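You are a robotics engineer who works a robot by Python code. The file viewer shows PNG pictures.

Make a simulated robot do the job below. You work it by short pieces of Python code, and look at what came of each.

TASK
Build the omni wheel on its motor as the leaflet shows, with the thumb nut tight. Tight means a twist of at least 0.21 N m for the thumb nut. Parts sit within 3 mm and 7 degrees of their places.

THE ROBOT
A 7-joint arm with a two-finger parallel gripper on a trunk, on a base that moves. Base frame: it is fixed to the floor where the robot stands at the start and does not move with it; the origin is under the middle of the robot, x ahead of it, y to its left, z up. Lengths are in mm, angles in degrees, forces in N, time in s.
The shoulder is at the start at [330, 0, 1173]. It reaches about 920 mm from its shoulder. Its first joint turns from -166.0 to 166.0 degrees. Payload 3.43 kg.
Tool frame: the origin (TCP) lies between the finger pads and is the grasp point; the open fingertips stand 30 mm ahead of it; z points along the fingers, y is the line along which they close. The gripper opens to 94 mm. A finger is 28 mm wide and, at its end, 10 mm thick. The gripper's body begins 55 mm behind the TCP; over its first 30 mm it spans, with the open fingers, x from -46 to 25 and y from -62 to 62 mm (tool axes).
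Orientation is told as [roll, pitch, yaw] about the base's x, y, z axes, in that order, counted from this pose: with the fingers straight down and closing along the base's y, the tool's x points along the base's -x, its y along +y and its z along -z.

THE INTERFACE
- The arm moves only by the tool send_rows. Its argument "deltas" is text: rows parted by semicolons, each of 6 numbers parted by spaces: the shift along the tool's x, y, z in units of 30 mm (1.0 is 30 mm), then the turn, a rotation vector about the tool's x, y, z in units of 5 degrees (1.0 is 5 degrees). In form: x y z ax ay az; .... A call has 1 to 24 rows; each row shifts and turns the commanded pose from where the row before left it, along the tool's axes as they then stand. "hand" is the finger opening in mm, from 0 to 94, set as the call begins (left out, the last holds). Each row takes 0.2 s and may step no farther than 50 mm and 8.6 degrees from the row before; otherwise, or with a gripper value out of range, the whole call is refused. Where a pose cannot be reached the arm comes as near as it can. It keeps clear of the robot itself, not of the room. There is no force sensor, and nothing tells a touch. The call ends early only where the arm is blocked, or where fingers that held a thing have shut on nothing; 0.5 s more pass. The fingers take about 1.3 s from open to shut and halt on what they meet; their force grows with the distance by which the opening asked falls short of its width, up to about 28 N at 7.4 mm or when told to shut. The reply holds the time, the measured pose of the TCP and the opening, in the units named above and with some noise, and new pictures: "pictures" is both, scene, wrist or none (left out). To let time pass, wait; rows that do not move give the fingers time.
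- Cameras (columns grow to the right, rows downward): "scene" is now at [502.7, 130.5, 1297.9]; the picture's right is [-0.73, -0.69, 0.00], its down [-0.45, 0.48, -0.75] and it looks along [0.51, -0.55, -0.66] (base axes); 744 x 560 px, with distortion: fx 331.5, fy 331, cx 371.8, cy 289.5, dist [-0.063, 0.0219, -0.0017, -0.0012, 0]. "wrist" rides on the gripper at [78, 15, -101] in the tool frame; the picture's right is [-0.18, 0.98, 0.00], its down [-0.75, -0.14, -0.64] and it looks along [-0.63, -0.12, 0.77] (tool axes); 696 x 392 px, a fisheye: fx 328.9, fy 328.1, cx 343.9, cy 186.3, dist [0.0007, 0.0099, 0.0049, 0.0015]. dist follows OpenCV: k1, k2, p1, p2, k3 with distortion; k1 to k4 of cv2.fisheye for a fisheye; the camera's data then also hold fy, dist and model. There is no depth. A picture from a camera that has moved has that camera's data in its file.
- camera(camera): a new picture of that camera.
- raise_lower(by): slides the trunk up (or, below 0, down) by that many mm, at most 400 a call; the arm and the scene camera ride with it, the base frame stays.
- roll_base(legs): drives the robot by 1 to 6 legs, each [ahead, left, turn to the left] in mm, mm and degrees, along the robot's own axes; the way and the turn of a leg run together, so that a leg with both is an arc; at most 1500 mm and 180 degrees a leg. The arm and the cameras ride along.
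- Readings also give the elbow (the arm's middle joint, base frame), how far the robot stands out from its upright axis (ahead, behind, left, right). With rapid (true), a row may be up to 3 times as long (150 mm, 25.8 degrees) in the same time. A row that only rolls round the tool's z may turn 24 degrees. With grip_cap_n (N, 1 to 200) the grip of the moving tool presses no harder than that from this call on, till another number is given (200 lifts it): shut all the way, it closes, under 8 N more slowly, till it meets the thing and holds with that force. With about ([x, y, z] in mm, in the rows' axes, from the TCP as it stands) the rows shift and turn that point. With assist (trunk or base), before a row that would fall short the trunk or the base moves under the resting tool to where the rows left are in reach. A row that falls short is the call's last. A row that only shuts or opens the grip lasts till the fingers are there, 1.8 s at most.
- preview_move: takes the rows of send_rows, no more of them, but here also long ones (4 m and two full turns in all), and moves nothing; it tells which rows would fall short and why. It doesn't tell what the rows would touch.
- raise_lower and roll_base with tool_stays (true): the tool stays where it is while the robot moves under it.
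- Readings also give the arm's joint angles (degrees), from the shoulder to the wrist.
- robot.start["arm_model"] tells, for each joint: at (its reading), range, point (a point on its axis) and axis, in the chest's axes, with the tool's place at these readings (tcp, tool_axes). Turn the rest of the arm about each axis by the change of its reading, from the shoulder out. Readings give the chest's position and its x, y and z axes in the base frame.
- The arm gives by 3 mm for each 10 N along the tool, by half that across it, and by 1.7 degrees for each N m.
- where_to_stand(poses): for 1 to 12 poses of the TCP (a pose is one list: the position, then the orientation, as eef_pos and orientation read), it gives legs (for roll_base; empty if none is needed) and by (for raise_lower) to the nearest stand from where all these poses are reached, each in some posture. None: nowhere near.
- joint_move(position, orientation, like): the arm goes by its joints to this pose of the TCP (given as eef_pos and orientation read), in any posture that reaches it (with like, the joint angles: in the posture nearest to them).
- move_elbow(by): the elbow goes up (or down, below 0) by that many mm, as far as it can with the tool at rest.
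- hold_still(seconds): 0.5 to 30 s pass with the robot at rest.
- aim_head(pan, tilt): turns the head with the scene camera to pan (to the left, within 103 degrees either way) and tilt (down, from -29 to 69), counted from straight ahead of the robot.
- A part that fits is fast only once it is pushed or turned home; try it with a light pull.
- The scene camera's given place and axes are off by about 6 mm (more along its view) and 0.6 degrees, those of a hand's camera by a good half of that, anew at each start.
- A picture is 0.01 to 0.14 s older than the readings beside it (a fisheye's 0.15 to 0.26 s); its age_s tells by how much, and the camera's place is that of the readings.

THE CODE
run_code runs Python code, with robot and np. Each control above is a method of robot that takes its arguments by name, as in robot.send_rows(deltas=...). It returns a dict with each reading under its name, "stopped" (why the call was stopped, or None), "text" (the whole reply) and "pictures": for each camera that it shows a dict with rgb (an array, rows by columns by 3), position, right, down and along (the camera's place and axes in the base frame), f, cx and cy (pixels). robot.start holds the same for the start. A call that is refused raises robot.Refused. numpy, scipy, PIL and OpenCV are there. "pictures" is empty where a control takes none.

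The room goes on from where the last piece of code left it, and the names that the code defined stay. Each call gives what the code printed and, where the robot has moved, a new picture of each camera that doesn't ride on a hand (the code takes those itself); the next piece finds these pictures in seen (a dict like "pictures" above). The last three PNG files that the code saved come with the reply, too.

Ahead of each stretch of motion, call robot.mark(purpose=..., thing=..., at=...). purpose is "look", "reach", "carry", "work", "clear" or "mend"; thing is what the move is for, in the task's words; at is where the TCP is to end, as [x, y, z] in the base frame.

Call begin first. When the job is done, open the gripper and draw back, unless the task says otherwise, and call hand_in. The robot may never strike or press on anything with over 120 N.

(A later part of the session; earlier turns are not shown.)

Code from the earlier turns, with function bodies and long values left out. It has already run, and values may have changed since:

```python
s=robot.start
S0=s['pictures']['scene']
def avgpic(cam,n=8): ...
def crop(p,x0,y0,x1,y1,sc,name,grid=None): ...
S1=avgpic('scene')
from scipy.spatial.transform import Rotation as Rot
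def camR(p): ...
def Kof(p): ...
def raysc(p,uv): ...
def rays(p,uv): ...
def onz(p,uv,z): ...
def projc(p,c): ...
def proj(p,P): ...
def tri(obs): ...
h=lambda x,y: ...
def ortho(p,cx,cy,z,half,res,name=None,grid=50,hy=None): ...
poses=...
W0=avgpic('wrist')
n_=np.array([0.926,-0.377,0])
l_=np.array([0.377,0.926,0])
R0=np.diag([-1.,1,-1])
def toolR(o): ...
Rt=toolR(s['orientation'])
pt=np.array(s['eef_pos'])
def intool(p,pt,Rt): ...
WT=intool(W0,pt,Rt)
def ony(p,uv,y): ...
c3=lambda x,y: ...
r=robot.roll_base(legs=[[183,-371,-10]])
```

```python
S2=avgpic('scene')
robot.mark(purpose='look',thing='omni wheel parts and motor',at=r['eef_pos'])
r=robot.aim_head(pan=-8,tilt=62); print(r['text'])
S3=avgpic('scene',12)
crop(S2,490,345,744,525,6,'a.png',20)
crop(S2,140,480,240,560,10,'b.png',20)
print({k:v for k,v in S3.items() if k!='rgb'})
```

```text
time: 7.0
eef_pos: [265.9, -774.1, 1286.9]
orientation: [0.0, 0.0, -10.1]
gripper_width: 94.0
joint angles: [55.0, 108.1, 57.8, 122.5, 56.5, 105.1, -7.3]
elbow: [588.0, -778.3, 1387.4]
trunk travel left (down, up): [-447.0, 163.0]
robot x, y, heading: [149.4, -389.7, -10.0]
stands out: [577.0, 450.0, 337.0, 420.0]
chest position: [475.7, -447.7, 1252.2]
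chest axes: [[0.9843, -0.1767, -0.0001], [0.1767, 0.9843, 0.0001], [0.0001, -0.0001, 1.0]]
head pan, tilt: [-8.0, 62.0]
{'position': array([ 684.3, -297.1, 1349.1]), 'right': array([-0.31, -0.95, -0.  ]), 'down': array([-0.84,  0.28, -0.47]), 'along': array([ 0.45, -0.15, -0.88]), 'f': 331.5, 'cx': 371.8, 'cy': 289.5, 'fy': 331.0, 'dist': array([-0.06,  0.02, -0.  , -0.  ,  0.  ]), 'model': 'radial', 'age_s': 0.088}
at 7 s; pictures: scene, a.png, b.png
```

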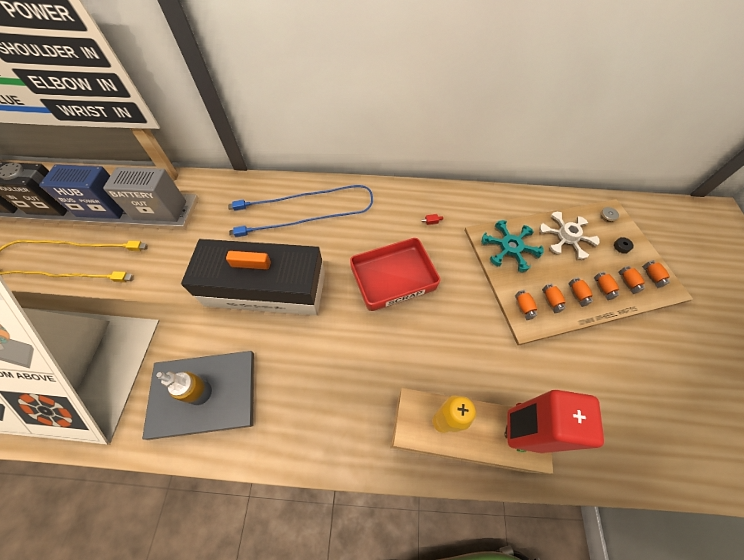

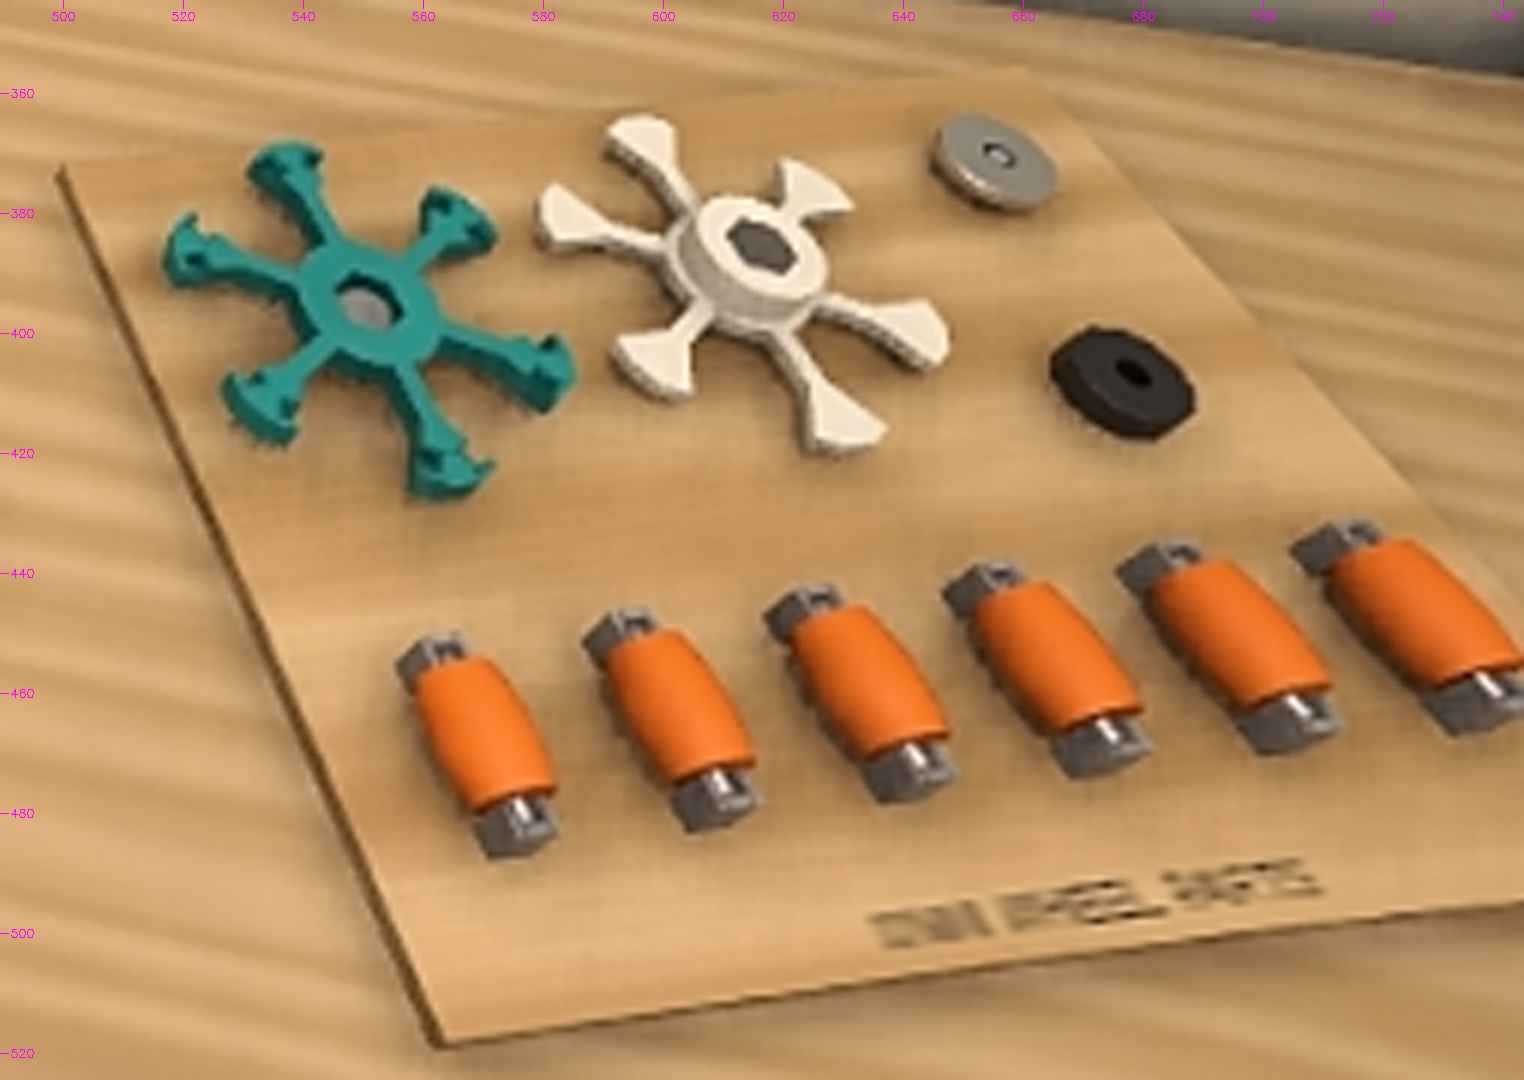

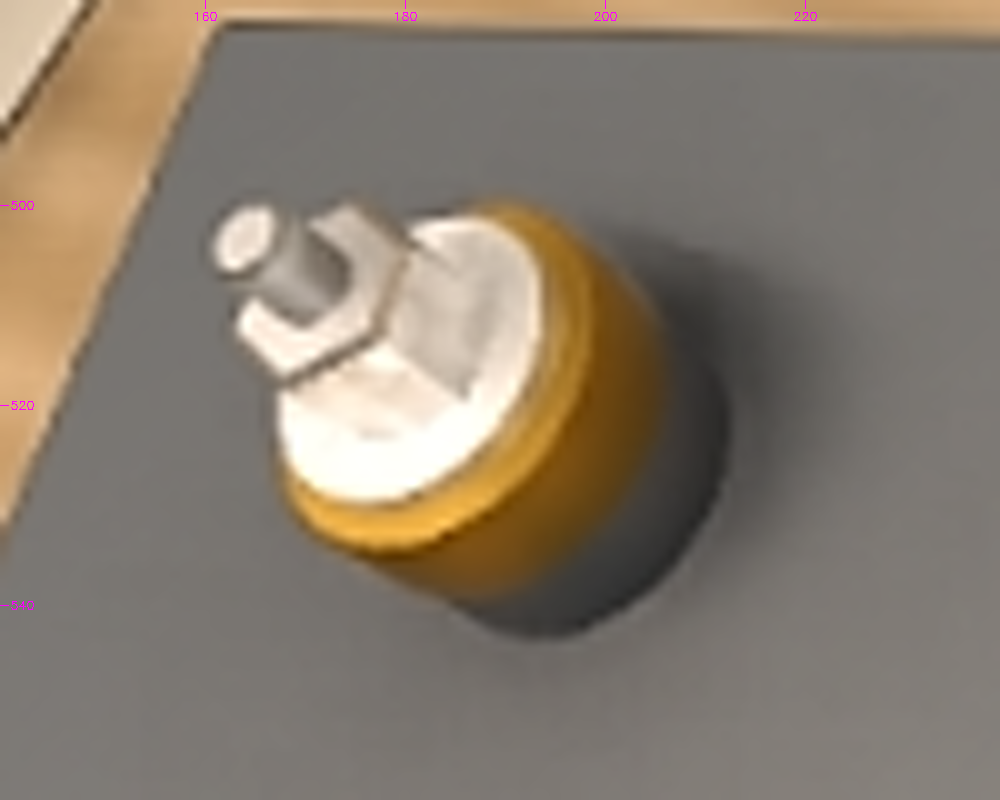

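```python
crop(S3,460,195,700,350,6,'a.png',20)
crop(S3,135,345,265,445,10,'b.png',20)
def cc(x0,y0,sc): return lambda x,y:(x0+(x+.5)/sc-.5,y0+(y+.5)/sc-.5)
m0=cc(255,270,9); m1=cc(480,295,9); m2=cc(140,480,10); k0=cc(400,160,8); k2=cc(490,345,6)
print('pin',tri([(S0,m0(463,100)),(S1,m1(802,158)),(S2,m2(246,238))]))
print('white',tri([(S0,k0(582,213)),(S2,k2(762,246))]))
print('teal',tri([(S0,k0(381,328)),(S2,k2(369,298))]))
print('washer',tri([(S0,k0(672,155)),(S2,k2(999,155))]))
print('nut',tri([(S0,k0(810,214)),(S2,k2(1133,373))]))
print('board',tri([(S0,k0(128,366)),(S2,k2(63,163))]))
print('red',tri([(S0,k0(1133,157)),(S3,(579,416.5))]))
print('yellow',tri([(S0,k0(771,346)),(S3,(462.5,410))]))
```

```text
pin (array([849.25, -86.21, 965.56]), [array([-0.8,  0.6]), array([1.2, 0.1]), array([ 0.1, -0.3])])
white (array([ 929.88, -767.9 ,  876.41]), [array([0.4, 0. ]), array([-0.6, -0.4])])
teal (array([ 941.74, -650.14,  867.13]), [array([0.2, 0. ]), array([-0.2, -0.2])])
washer (array([ 951.6 , -885.32,  857.39]), [array([0.3, 0. ]), array([-0.6, -0.3])])
nut (array([ 877.27, -855.99,  864.73]), [array([ 0.3, -0. ]), array([-0.7, -0.4])])
board (array([1011.53, -594.03,  848.59]), [array([-0.3, -0.1]), array([0.3, 0.3])])
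red (array([ 662.17, -466.31, 1070.34]), [array([ 0.6, -0.1]), array([-1.1, -0.9])])
yellow (array([ 699.62, -386.71, 1041.03]), [array([0.6, 0.1]), array([-0.8, -0.8])])
at 7 s; pictures: a.png, b.png
```

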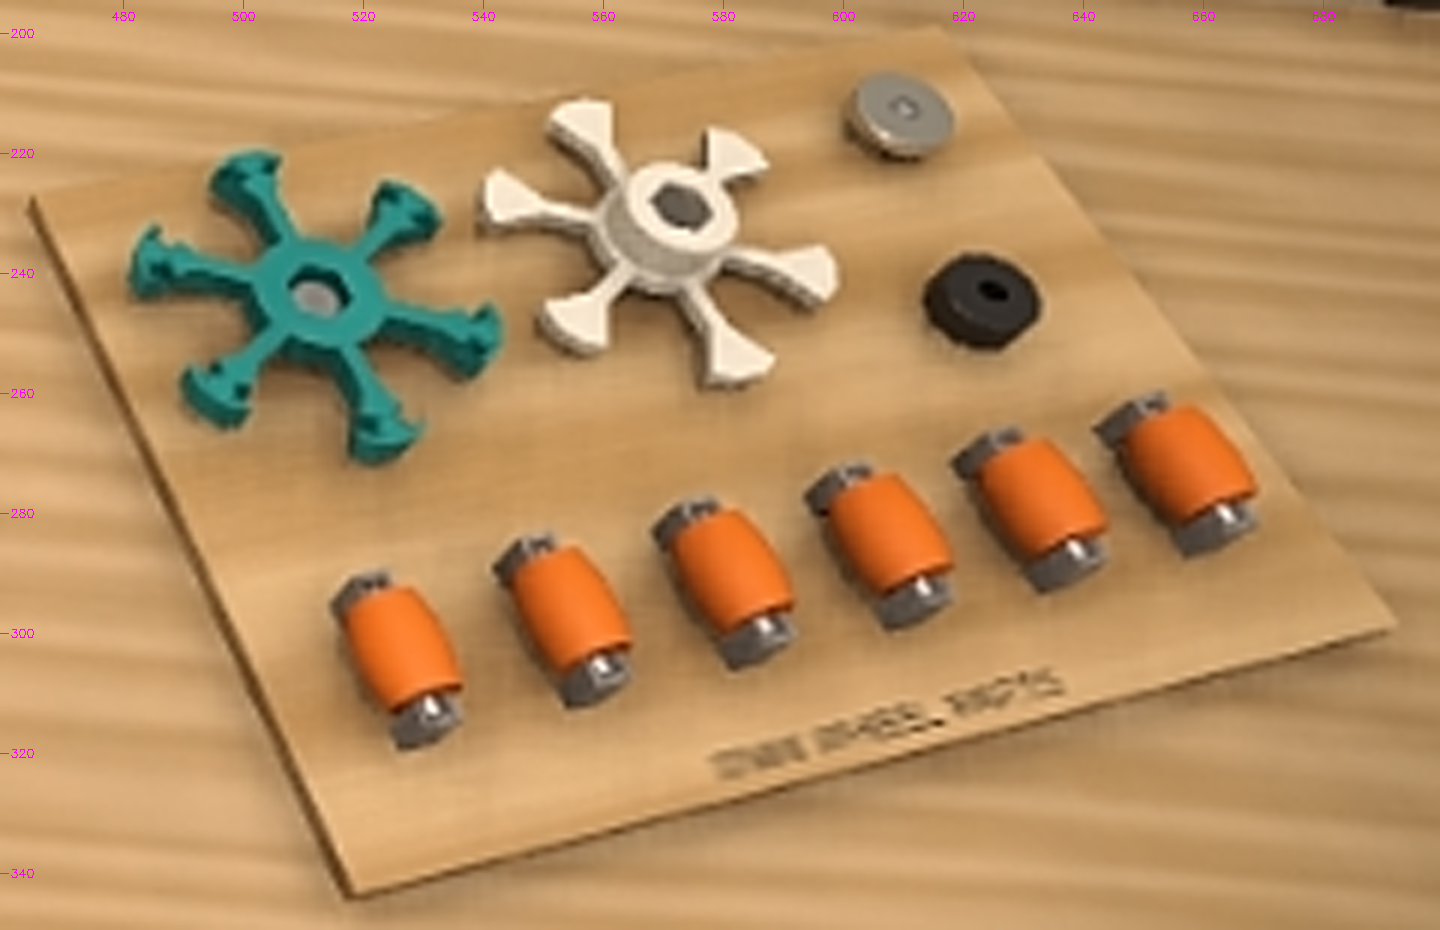

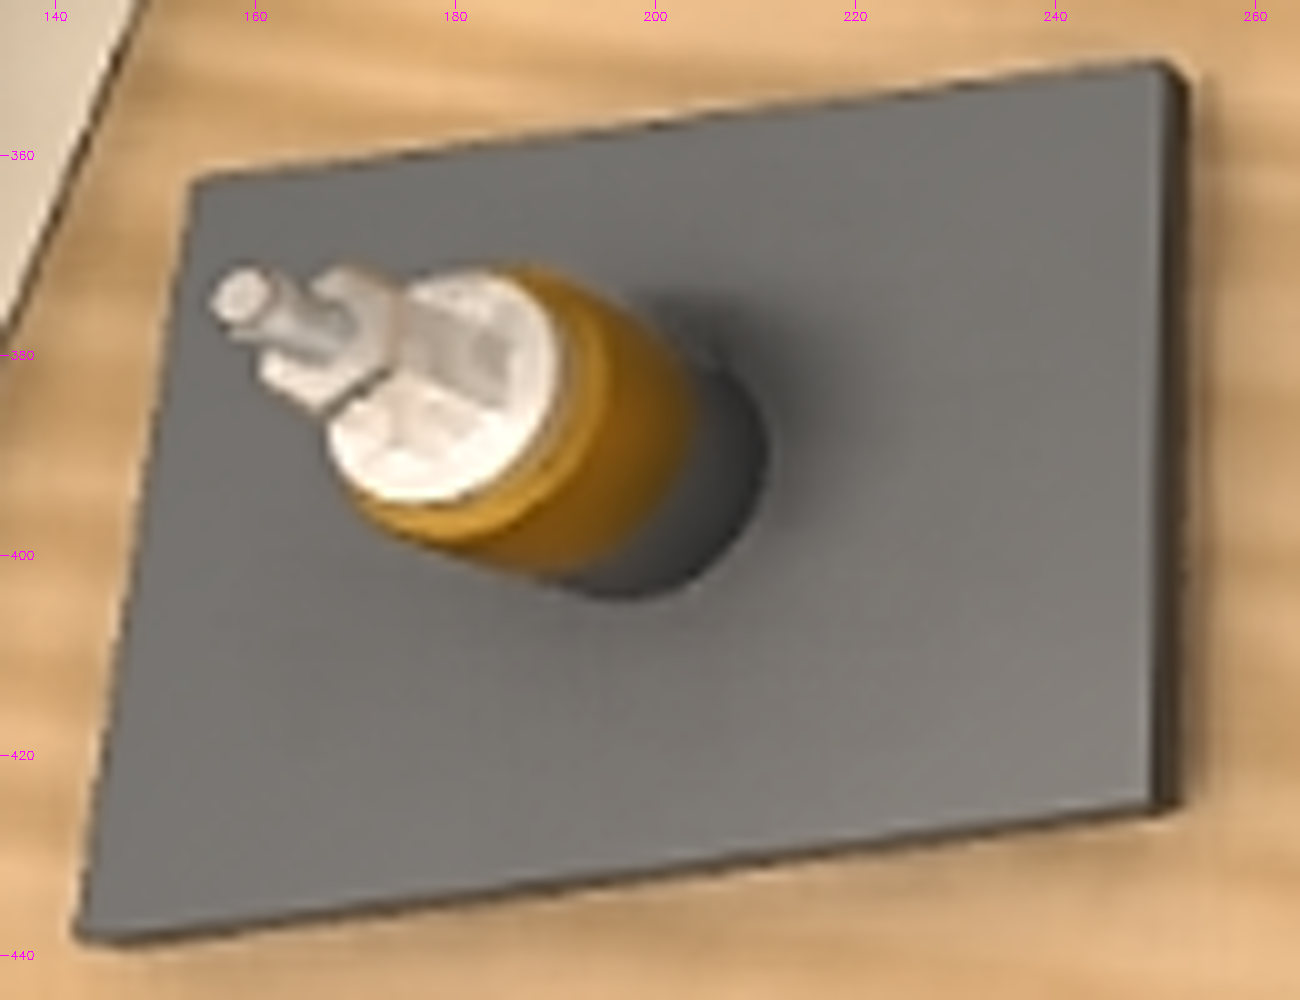

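```python
def avgpic(cam,n=8):
    ps=[robot.camera(camera=cam)['pictures'][cam] for i in range(n)]
    q=dict(ps[-1]); q['rgb']=np.clip(np.mean([p['rgb'].astype(np.float32) for p in ps],0)+.5,0,255).astype(np.uint8)
    for k in ('position','right','down','along'): q[k]=np.mean([p[k] for p in ps],0)
    q['sd']=(np.std([p['position'] for p in ps],0),np.degrees(np.std([p['along'] for p in ps],0)),np.std([p['rgb'].astype(np.float32) for p in ps],0).mean())
    return q
W1=avgpic('wrist'); print(W1['sd']); print(avgpic('scene')['sd'])
print(robot.camera(camera='wrist').keys())
_=ortho(S3,900,-760,865,125,0.25,'a.png',20,180)
_=ortho(S3,850,-86,947,30,0.08,'b.png',10)
_=ortho(S2,850,-86,947,30,0.08,'c.png',10)
```

```text
(array([0., 0., 0.]), array([0., 0., 0.]), np.float32(3.9698453))
(array([0., 0., 0.]), array([0., 0., 0.]), np.float32(0.69731575))
dict_keys(['stopped', 'text', 'taken', 'pictures'])
at 7 s; pictures: a.png, b.png, c.png
```

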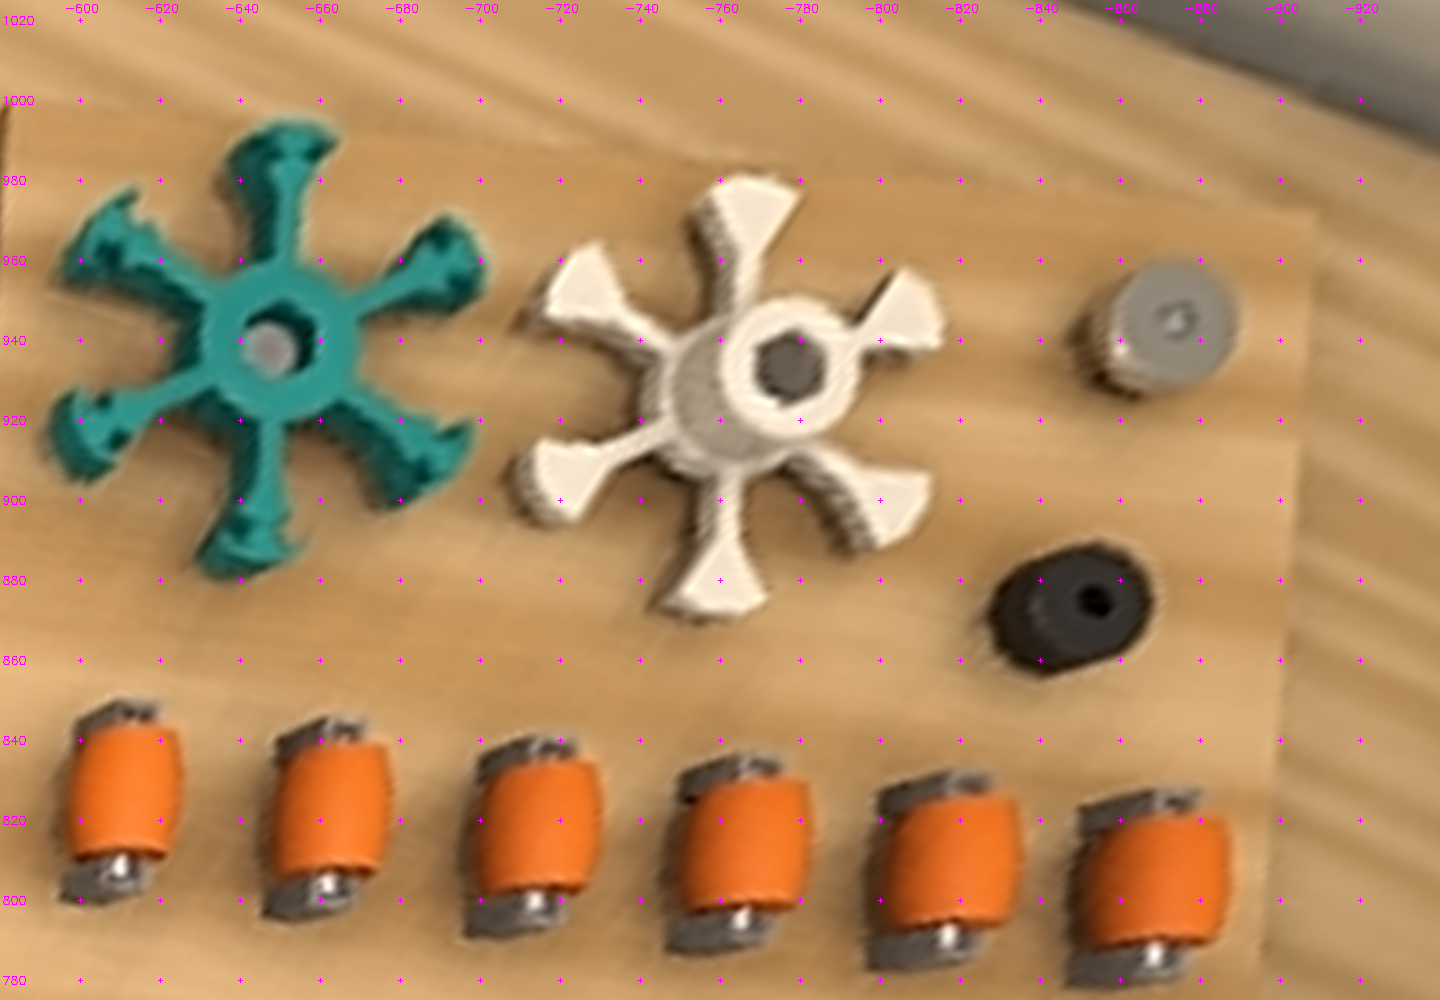

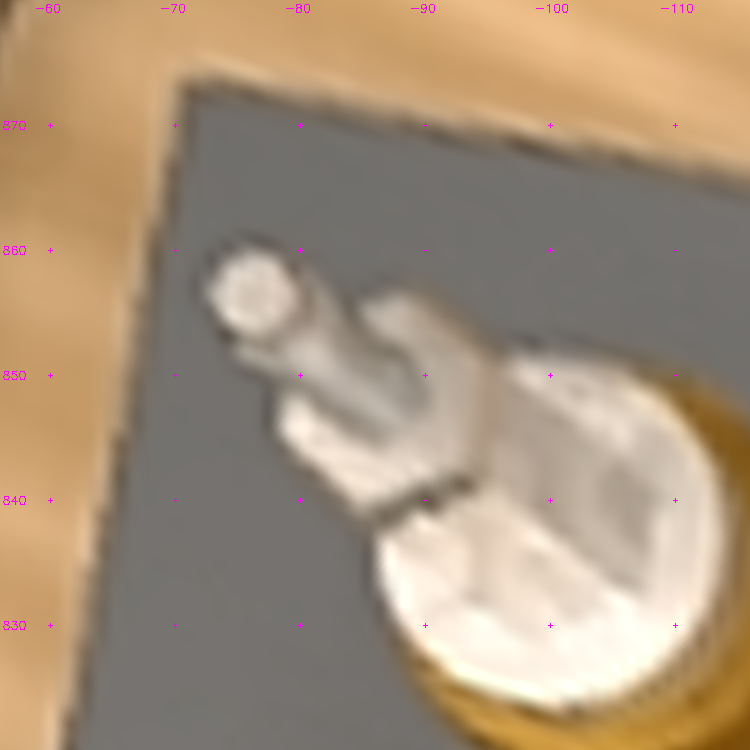

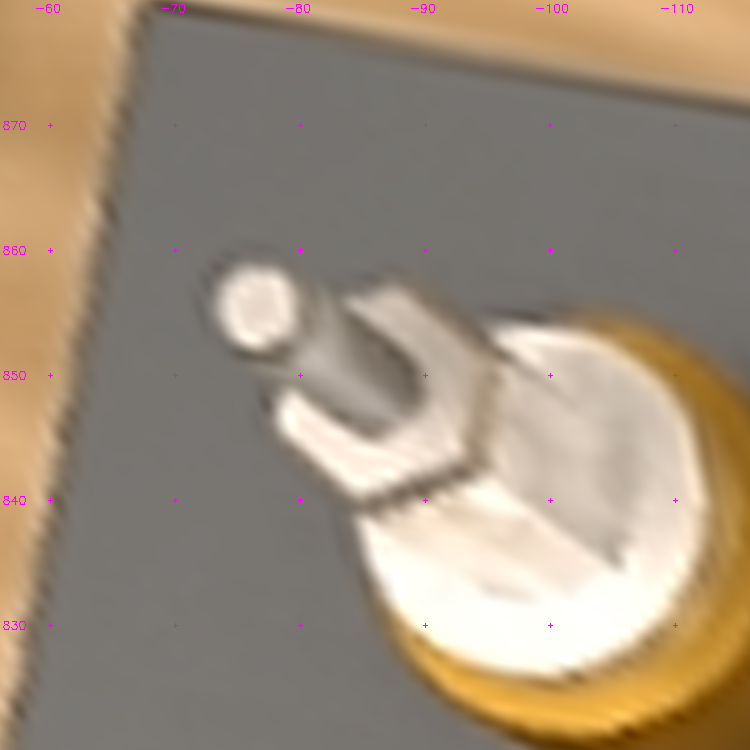

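```python
LAST=r; LOG=[]
def pose(r=None):
    r=r or LAST; return np.array(r['eef_pos'],float),toolR(r['orientation'])
def wrap(a): return (a+180)%360-180
def plan(wps,vmax=46,wmax=8.2,acc=16,blend=40,vend=None,start=None,tilt=(0,0)):
    """wps: [x,y,z,yaw] (yaw unwrapped, from YAW). returns list of (pos,R)"""
    p0,Rs=start or pose()
    e=Rot.from_matrix(Rs@R0).as_euler('xyz',degrees=True)
    y0=YAW+wrap(e[2]-YAW)
    k=vmax/wmax
    P=np.array([[*p0,y0]]+[list(w) for w in wps],float)
    pts=[P[0]]
    for i in range(1,len(P)-1):
        a,b,c=P[i-1],P[i],P[i+1]
        la=max(np.linalg.norm((b-a)[:3]),1e-6); lc=max(np.linalg.norm((c-b)[:3]),1e-6)
        A=b+(a-b)*min(blend/la,.5); C=b+(c-b)*min(blend/lc,.5)
        pts+=[(1-t)**2*A+2*t*(1-t)*b+t*t*C for t in np.linspace(0,1,15)]
    pts.append(P[-1]); pts=np.array(pts)
    d=np.diff(pts,axis=0); sl=np.r_[0,np.cumsum(np.maximum(np.linalg.norm(d[:,:3],axis=1),abs(d[:,3])*k)+1e-9)]
    L=sl[-1]; n=1
    while True:
        i=np.arange(n); v=np.minimum(vmax,np.minimum(acc*(i+.7),(vend or acc)*(n-i-.3)))
        if v.sum()>=L: break
        n+=1
    ss=np.cumsum(v)*L/v.sum()
    out=[]
    for j,s_ in enumerate(ss):
        q=np.array([np.interp(s_,sl,pts[:,m]) for m in range(4)]); f=(j+1)/n
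        out.append((q[:3],toolR([e[0]*(1-f)+tilt[0]*f,e[1]*(1-f)+tilt[1]*f,q[3]])))
    return out
def torows(ps,start=None):
    p,R=start or pose(); rows=[]
    for q,Q in ps:
        rows.append(np.r_[R.T@(q-p)/30,np.degrees(Rot.from_matrix(R.T@Q).as_rotvec())/5]); p,R=q,Q
    return rows
def txt(rows): return '; '.join(' '.join('%.5f'%v for v in r) for r in rows)
def show(r): print('t',r['time'],'pos',r['eef_pos'],'ori',r['orientation'],'w',r['gripper_width'],'q',r['joint angles'],'elbow',r['elbow'],'chest',r['chest position'],'STOP' if r['stopped'] else '',r['stopped'] or '')
def send(rows,**kw):
    global LAST,YAW
    for i in range(0,len(rows),24):
        r=robot.send_rows(deltas=txt(rows[i:i+24]),**kw); LAST=r; LOG.append(r); show(r)
        YAW=YAW-5*sum(x[5] for x in rows[i:i+24]); YAW=YAW+wrap(r['orientation'][2]-YAW)
        if r['stopped']: print(r['text']); raise RuntimeError('stopped')
    return r
def go(wps,hand=None,cap=None,**kw):
    a={}
    if hand is not None: a['hand']=hand
    if cap is not None: a['grip_cap_n']=cap
    return send(torows(plan(wps,**kw)),**a)
def prev(wps,**kw):
    rows=torows(plan(wps,**kw)); print(len(rows),'rows'); print(robot.preview_move(deltas=txt(rows[:24]))['text'])
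def prevlong(wps):
    rows=torows([(np.array(w[:3],float),toolR([0,0,w[3]])) for w in wps]); print(robot.preview_move(deltas=txt(rows))['text'])
YAW=-10.1
prev([[520,-790,1200,-8],[800,-700,1050,-5.3]])
prevlong([[520,-790,1200,-8],[800,-700,1050,-5.3],[940,-650,883,-5.3],[940,-650,1030,-5.3],[850,-86,1030,-9],[850,-86,945,-9],[850,-86,1030,-9],[950,-885,1000,-5],[950,-885,880,-5]])
```

```text
16 rows
every row is in reach
every row is in reach
at 7 s; pictures: scene
```

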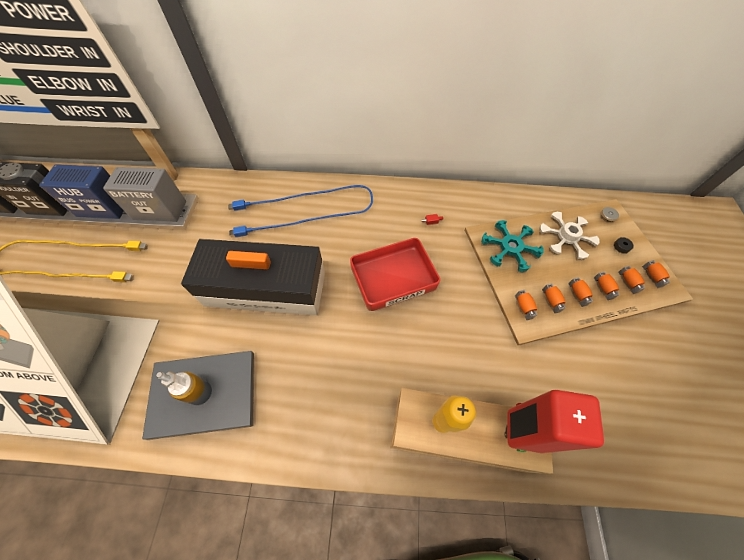

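```python
VIEWS={}
def snap(name,n=16,scene=True):
    w=avgpic('wrist',n); w['tcp'],w['R']=pose(); w['width']=LAST['gripper_width']; w['q']=LAST['joint angles']
    VIEWS[name]={'w':w}
    if scene: VIEWS[name]['s']=avgpic('scene',4)
    return w
robot.mark(purpose='reach',thing='lower hub half (teal)',at=[940,-650,883])
go([[520,-800,1200,-8],[800,-720,1030,-5.3]],hand=76)
w=snap('k1'); crop(w,0,0,696,392,2,'a.png',50)
print({k:np.round(v,4).tolist() for k,v in intool(w,*pose()).items() if k in ('position','right','down','along')})
```

```text
t 11.3 pos [798.3, -720.8, 1029.4] ori [-0.2, 0.1, -5.3] w 75.7 q [-26.9, 83.9, 89.8, 131.1, 94.4, 94.0, 71.0] elbow [839.4, -379.9, 1214.6] chest [475.9, -447.7, 1252.5]  
{'position': [78.9972, 14.6311, -100.914], 'right': [-0.1821, 0.9832, -0.0011], 'down': [-0.7532, -0.1403, -0.6427], 'along': [-0.6322, -0.1162, 0.766]}
at 11 s; pictures: scene, a.png
```

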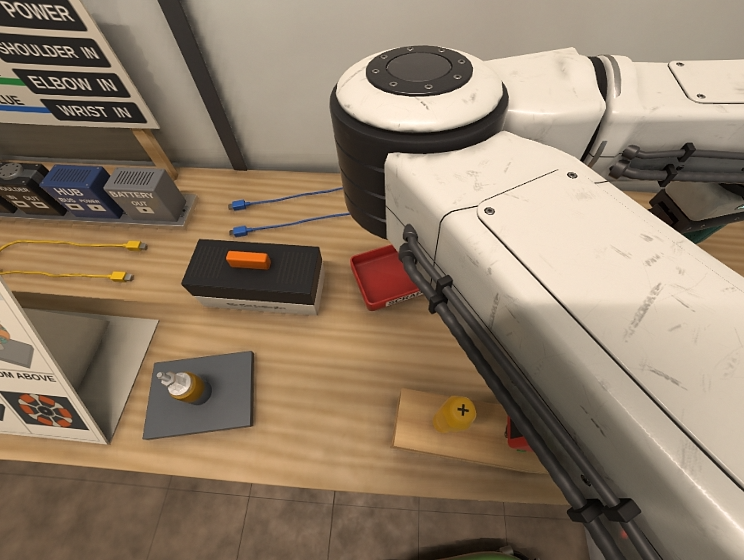

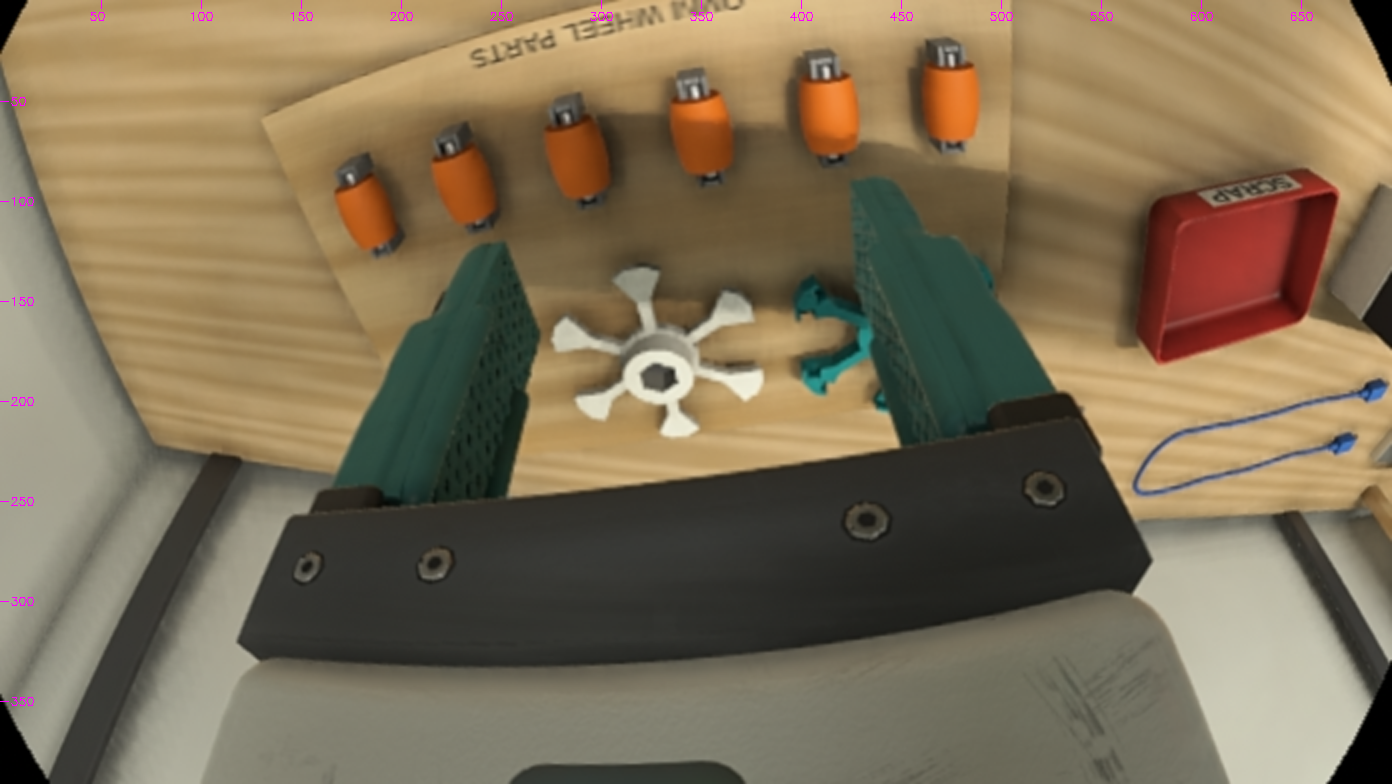

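```python
print({k:np.round(v,4).tolist() for k,v in intool(W1,np.array([265.9,-774.1,1286.9]),toolR([0,0,-10.1])).items() if k in ('position','right','down','along')})
go([[895,-655,965,-5.3]])
w=snap('k2'); crop(w,0,0,696,392,2,'a.png',50)
print({k:np.round(v,4).tolist() for k,v in intool(w,*pose()).items() if k in ('position','right','down','along')})
```

```text
{'position': [77.781, 14.6874, -100.8], 'right': [-0.1854, 0.9826, -0.0005], 'down': [-0.7536, -0.1426, -0.6417], 'along': [-0.6307, -0.1185, 0.7669]}
t 12.9 pos [896.2, -654.9, 966.0] ori [0.2, -0.2, -5.1] w 75.7 q [-36.3, 80.2, 96.8, 119.9, 102.1, 89.2, 90.7] elbow [822.2, -320.3, 1185.2] chest [475.9, -447.7, 1252.0]  
{'position': [78.6963, 14.2831, -101.7261], 'right': [-0.1855, 0.9826, -0.001], 'down': [-0.7533, -0.1429, -0.642], 'along': [-0.631, -0.1184, 0.7667]}
at 13 s; pictures: scene, a.png
```

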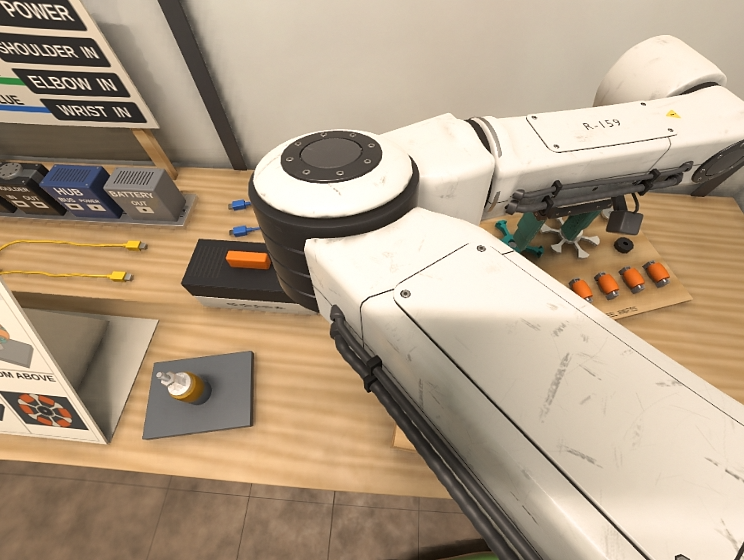

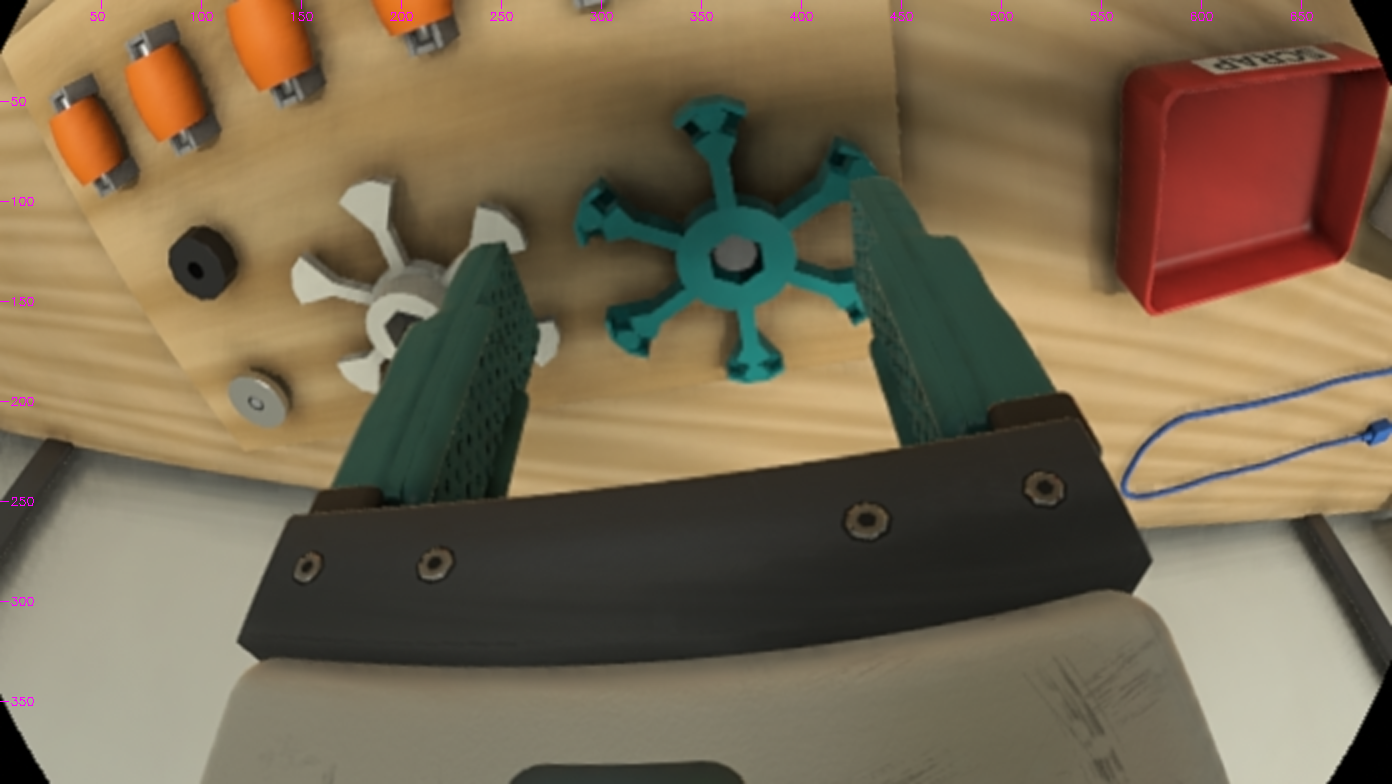

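```python
MP=np.array([78.2,14.7,-101.0]); MR=camR({'right':[-0.1846,0.9828,0],'down':[-0.7537,-0.1418,-0.6417],'along':[-0.6308,-0.1182,0.767]})
def campose(w):
    R=camR(w).T@MR   # tool->base
    return w['position']-R@MP,R
def eul(R): return Rot.from_matrix(R@R0).as_euler('xyz',degrees=True)
for w_ in (W0,W1,VIEWS['k1']['w'],VIEWS['k2']['w']):
    p_,R_=campose(w_); print(p_,eul(R_))
crop(w,230,35,470,215,6,'a.png',20)
crop(w,10,0,250,225,5,'b.png',20)
crop(VIEWS['k2']['s'],470,180,680,310,7,'c.png',20)
```

```text
[ 181.91 -357.42 1206.1 ] [0.   0.   0.06]
[ 266.3  -774.21 1286.7 ] [  0.02  -0.   -10.15]
[ 797.72 -720.54 1029.42] [-0.16  0.01 -5.15]
[ 895.7  -655.28  966.75] [ 0.24 -0.23 -5.15]
at 13 s; pictures: a.png, b.png, c.png
```

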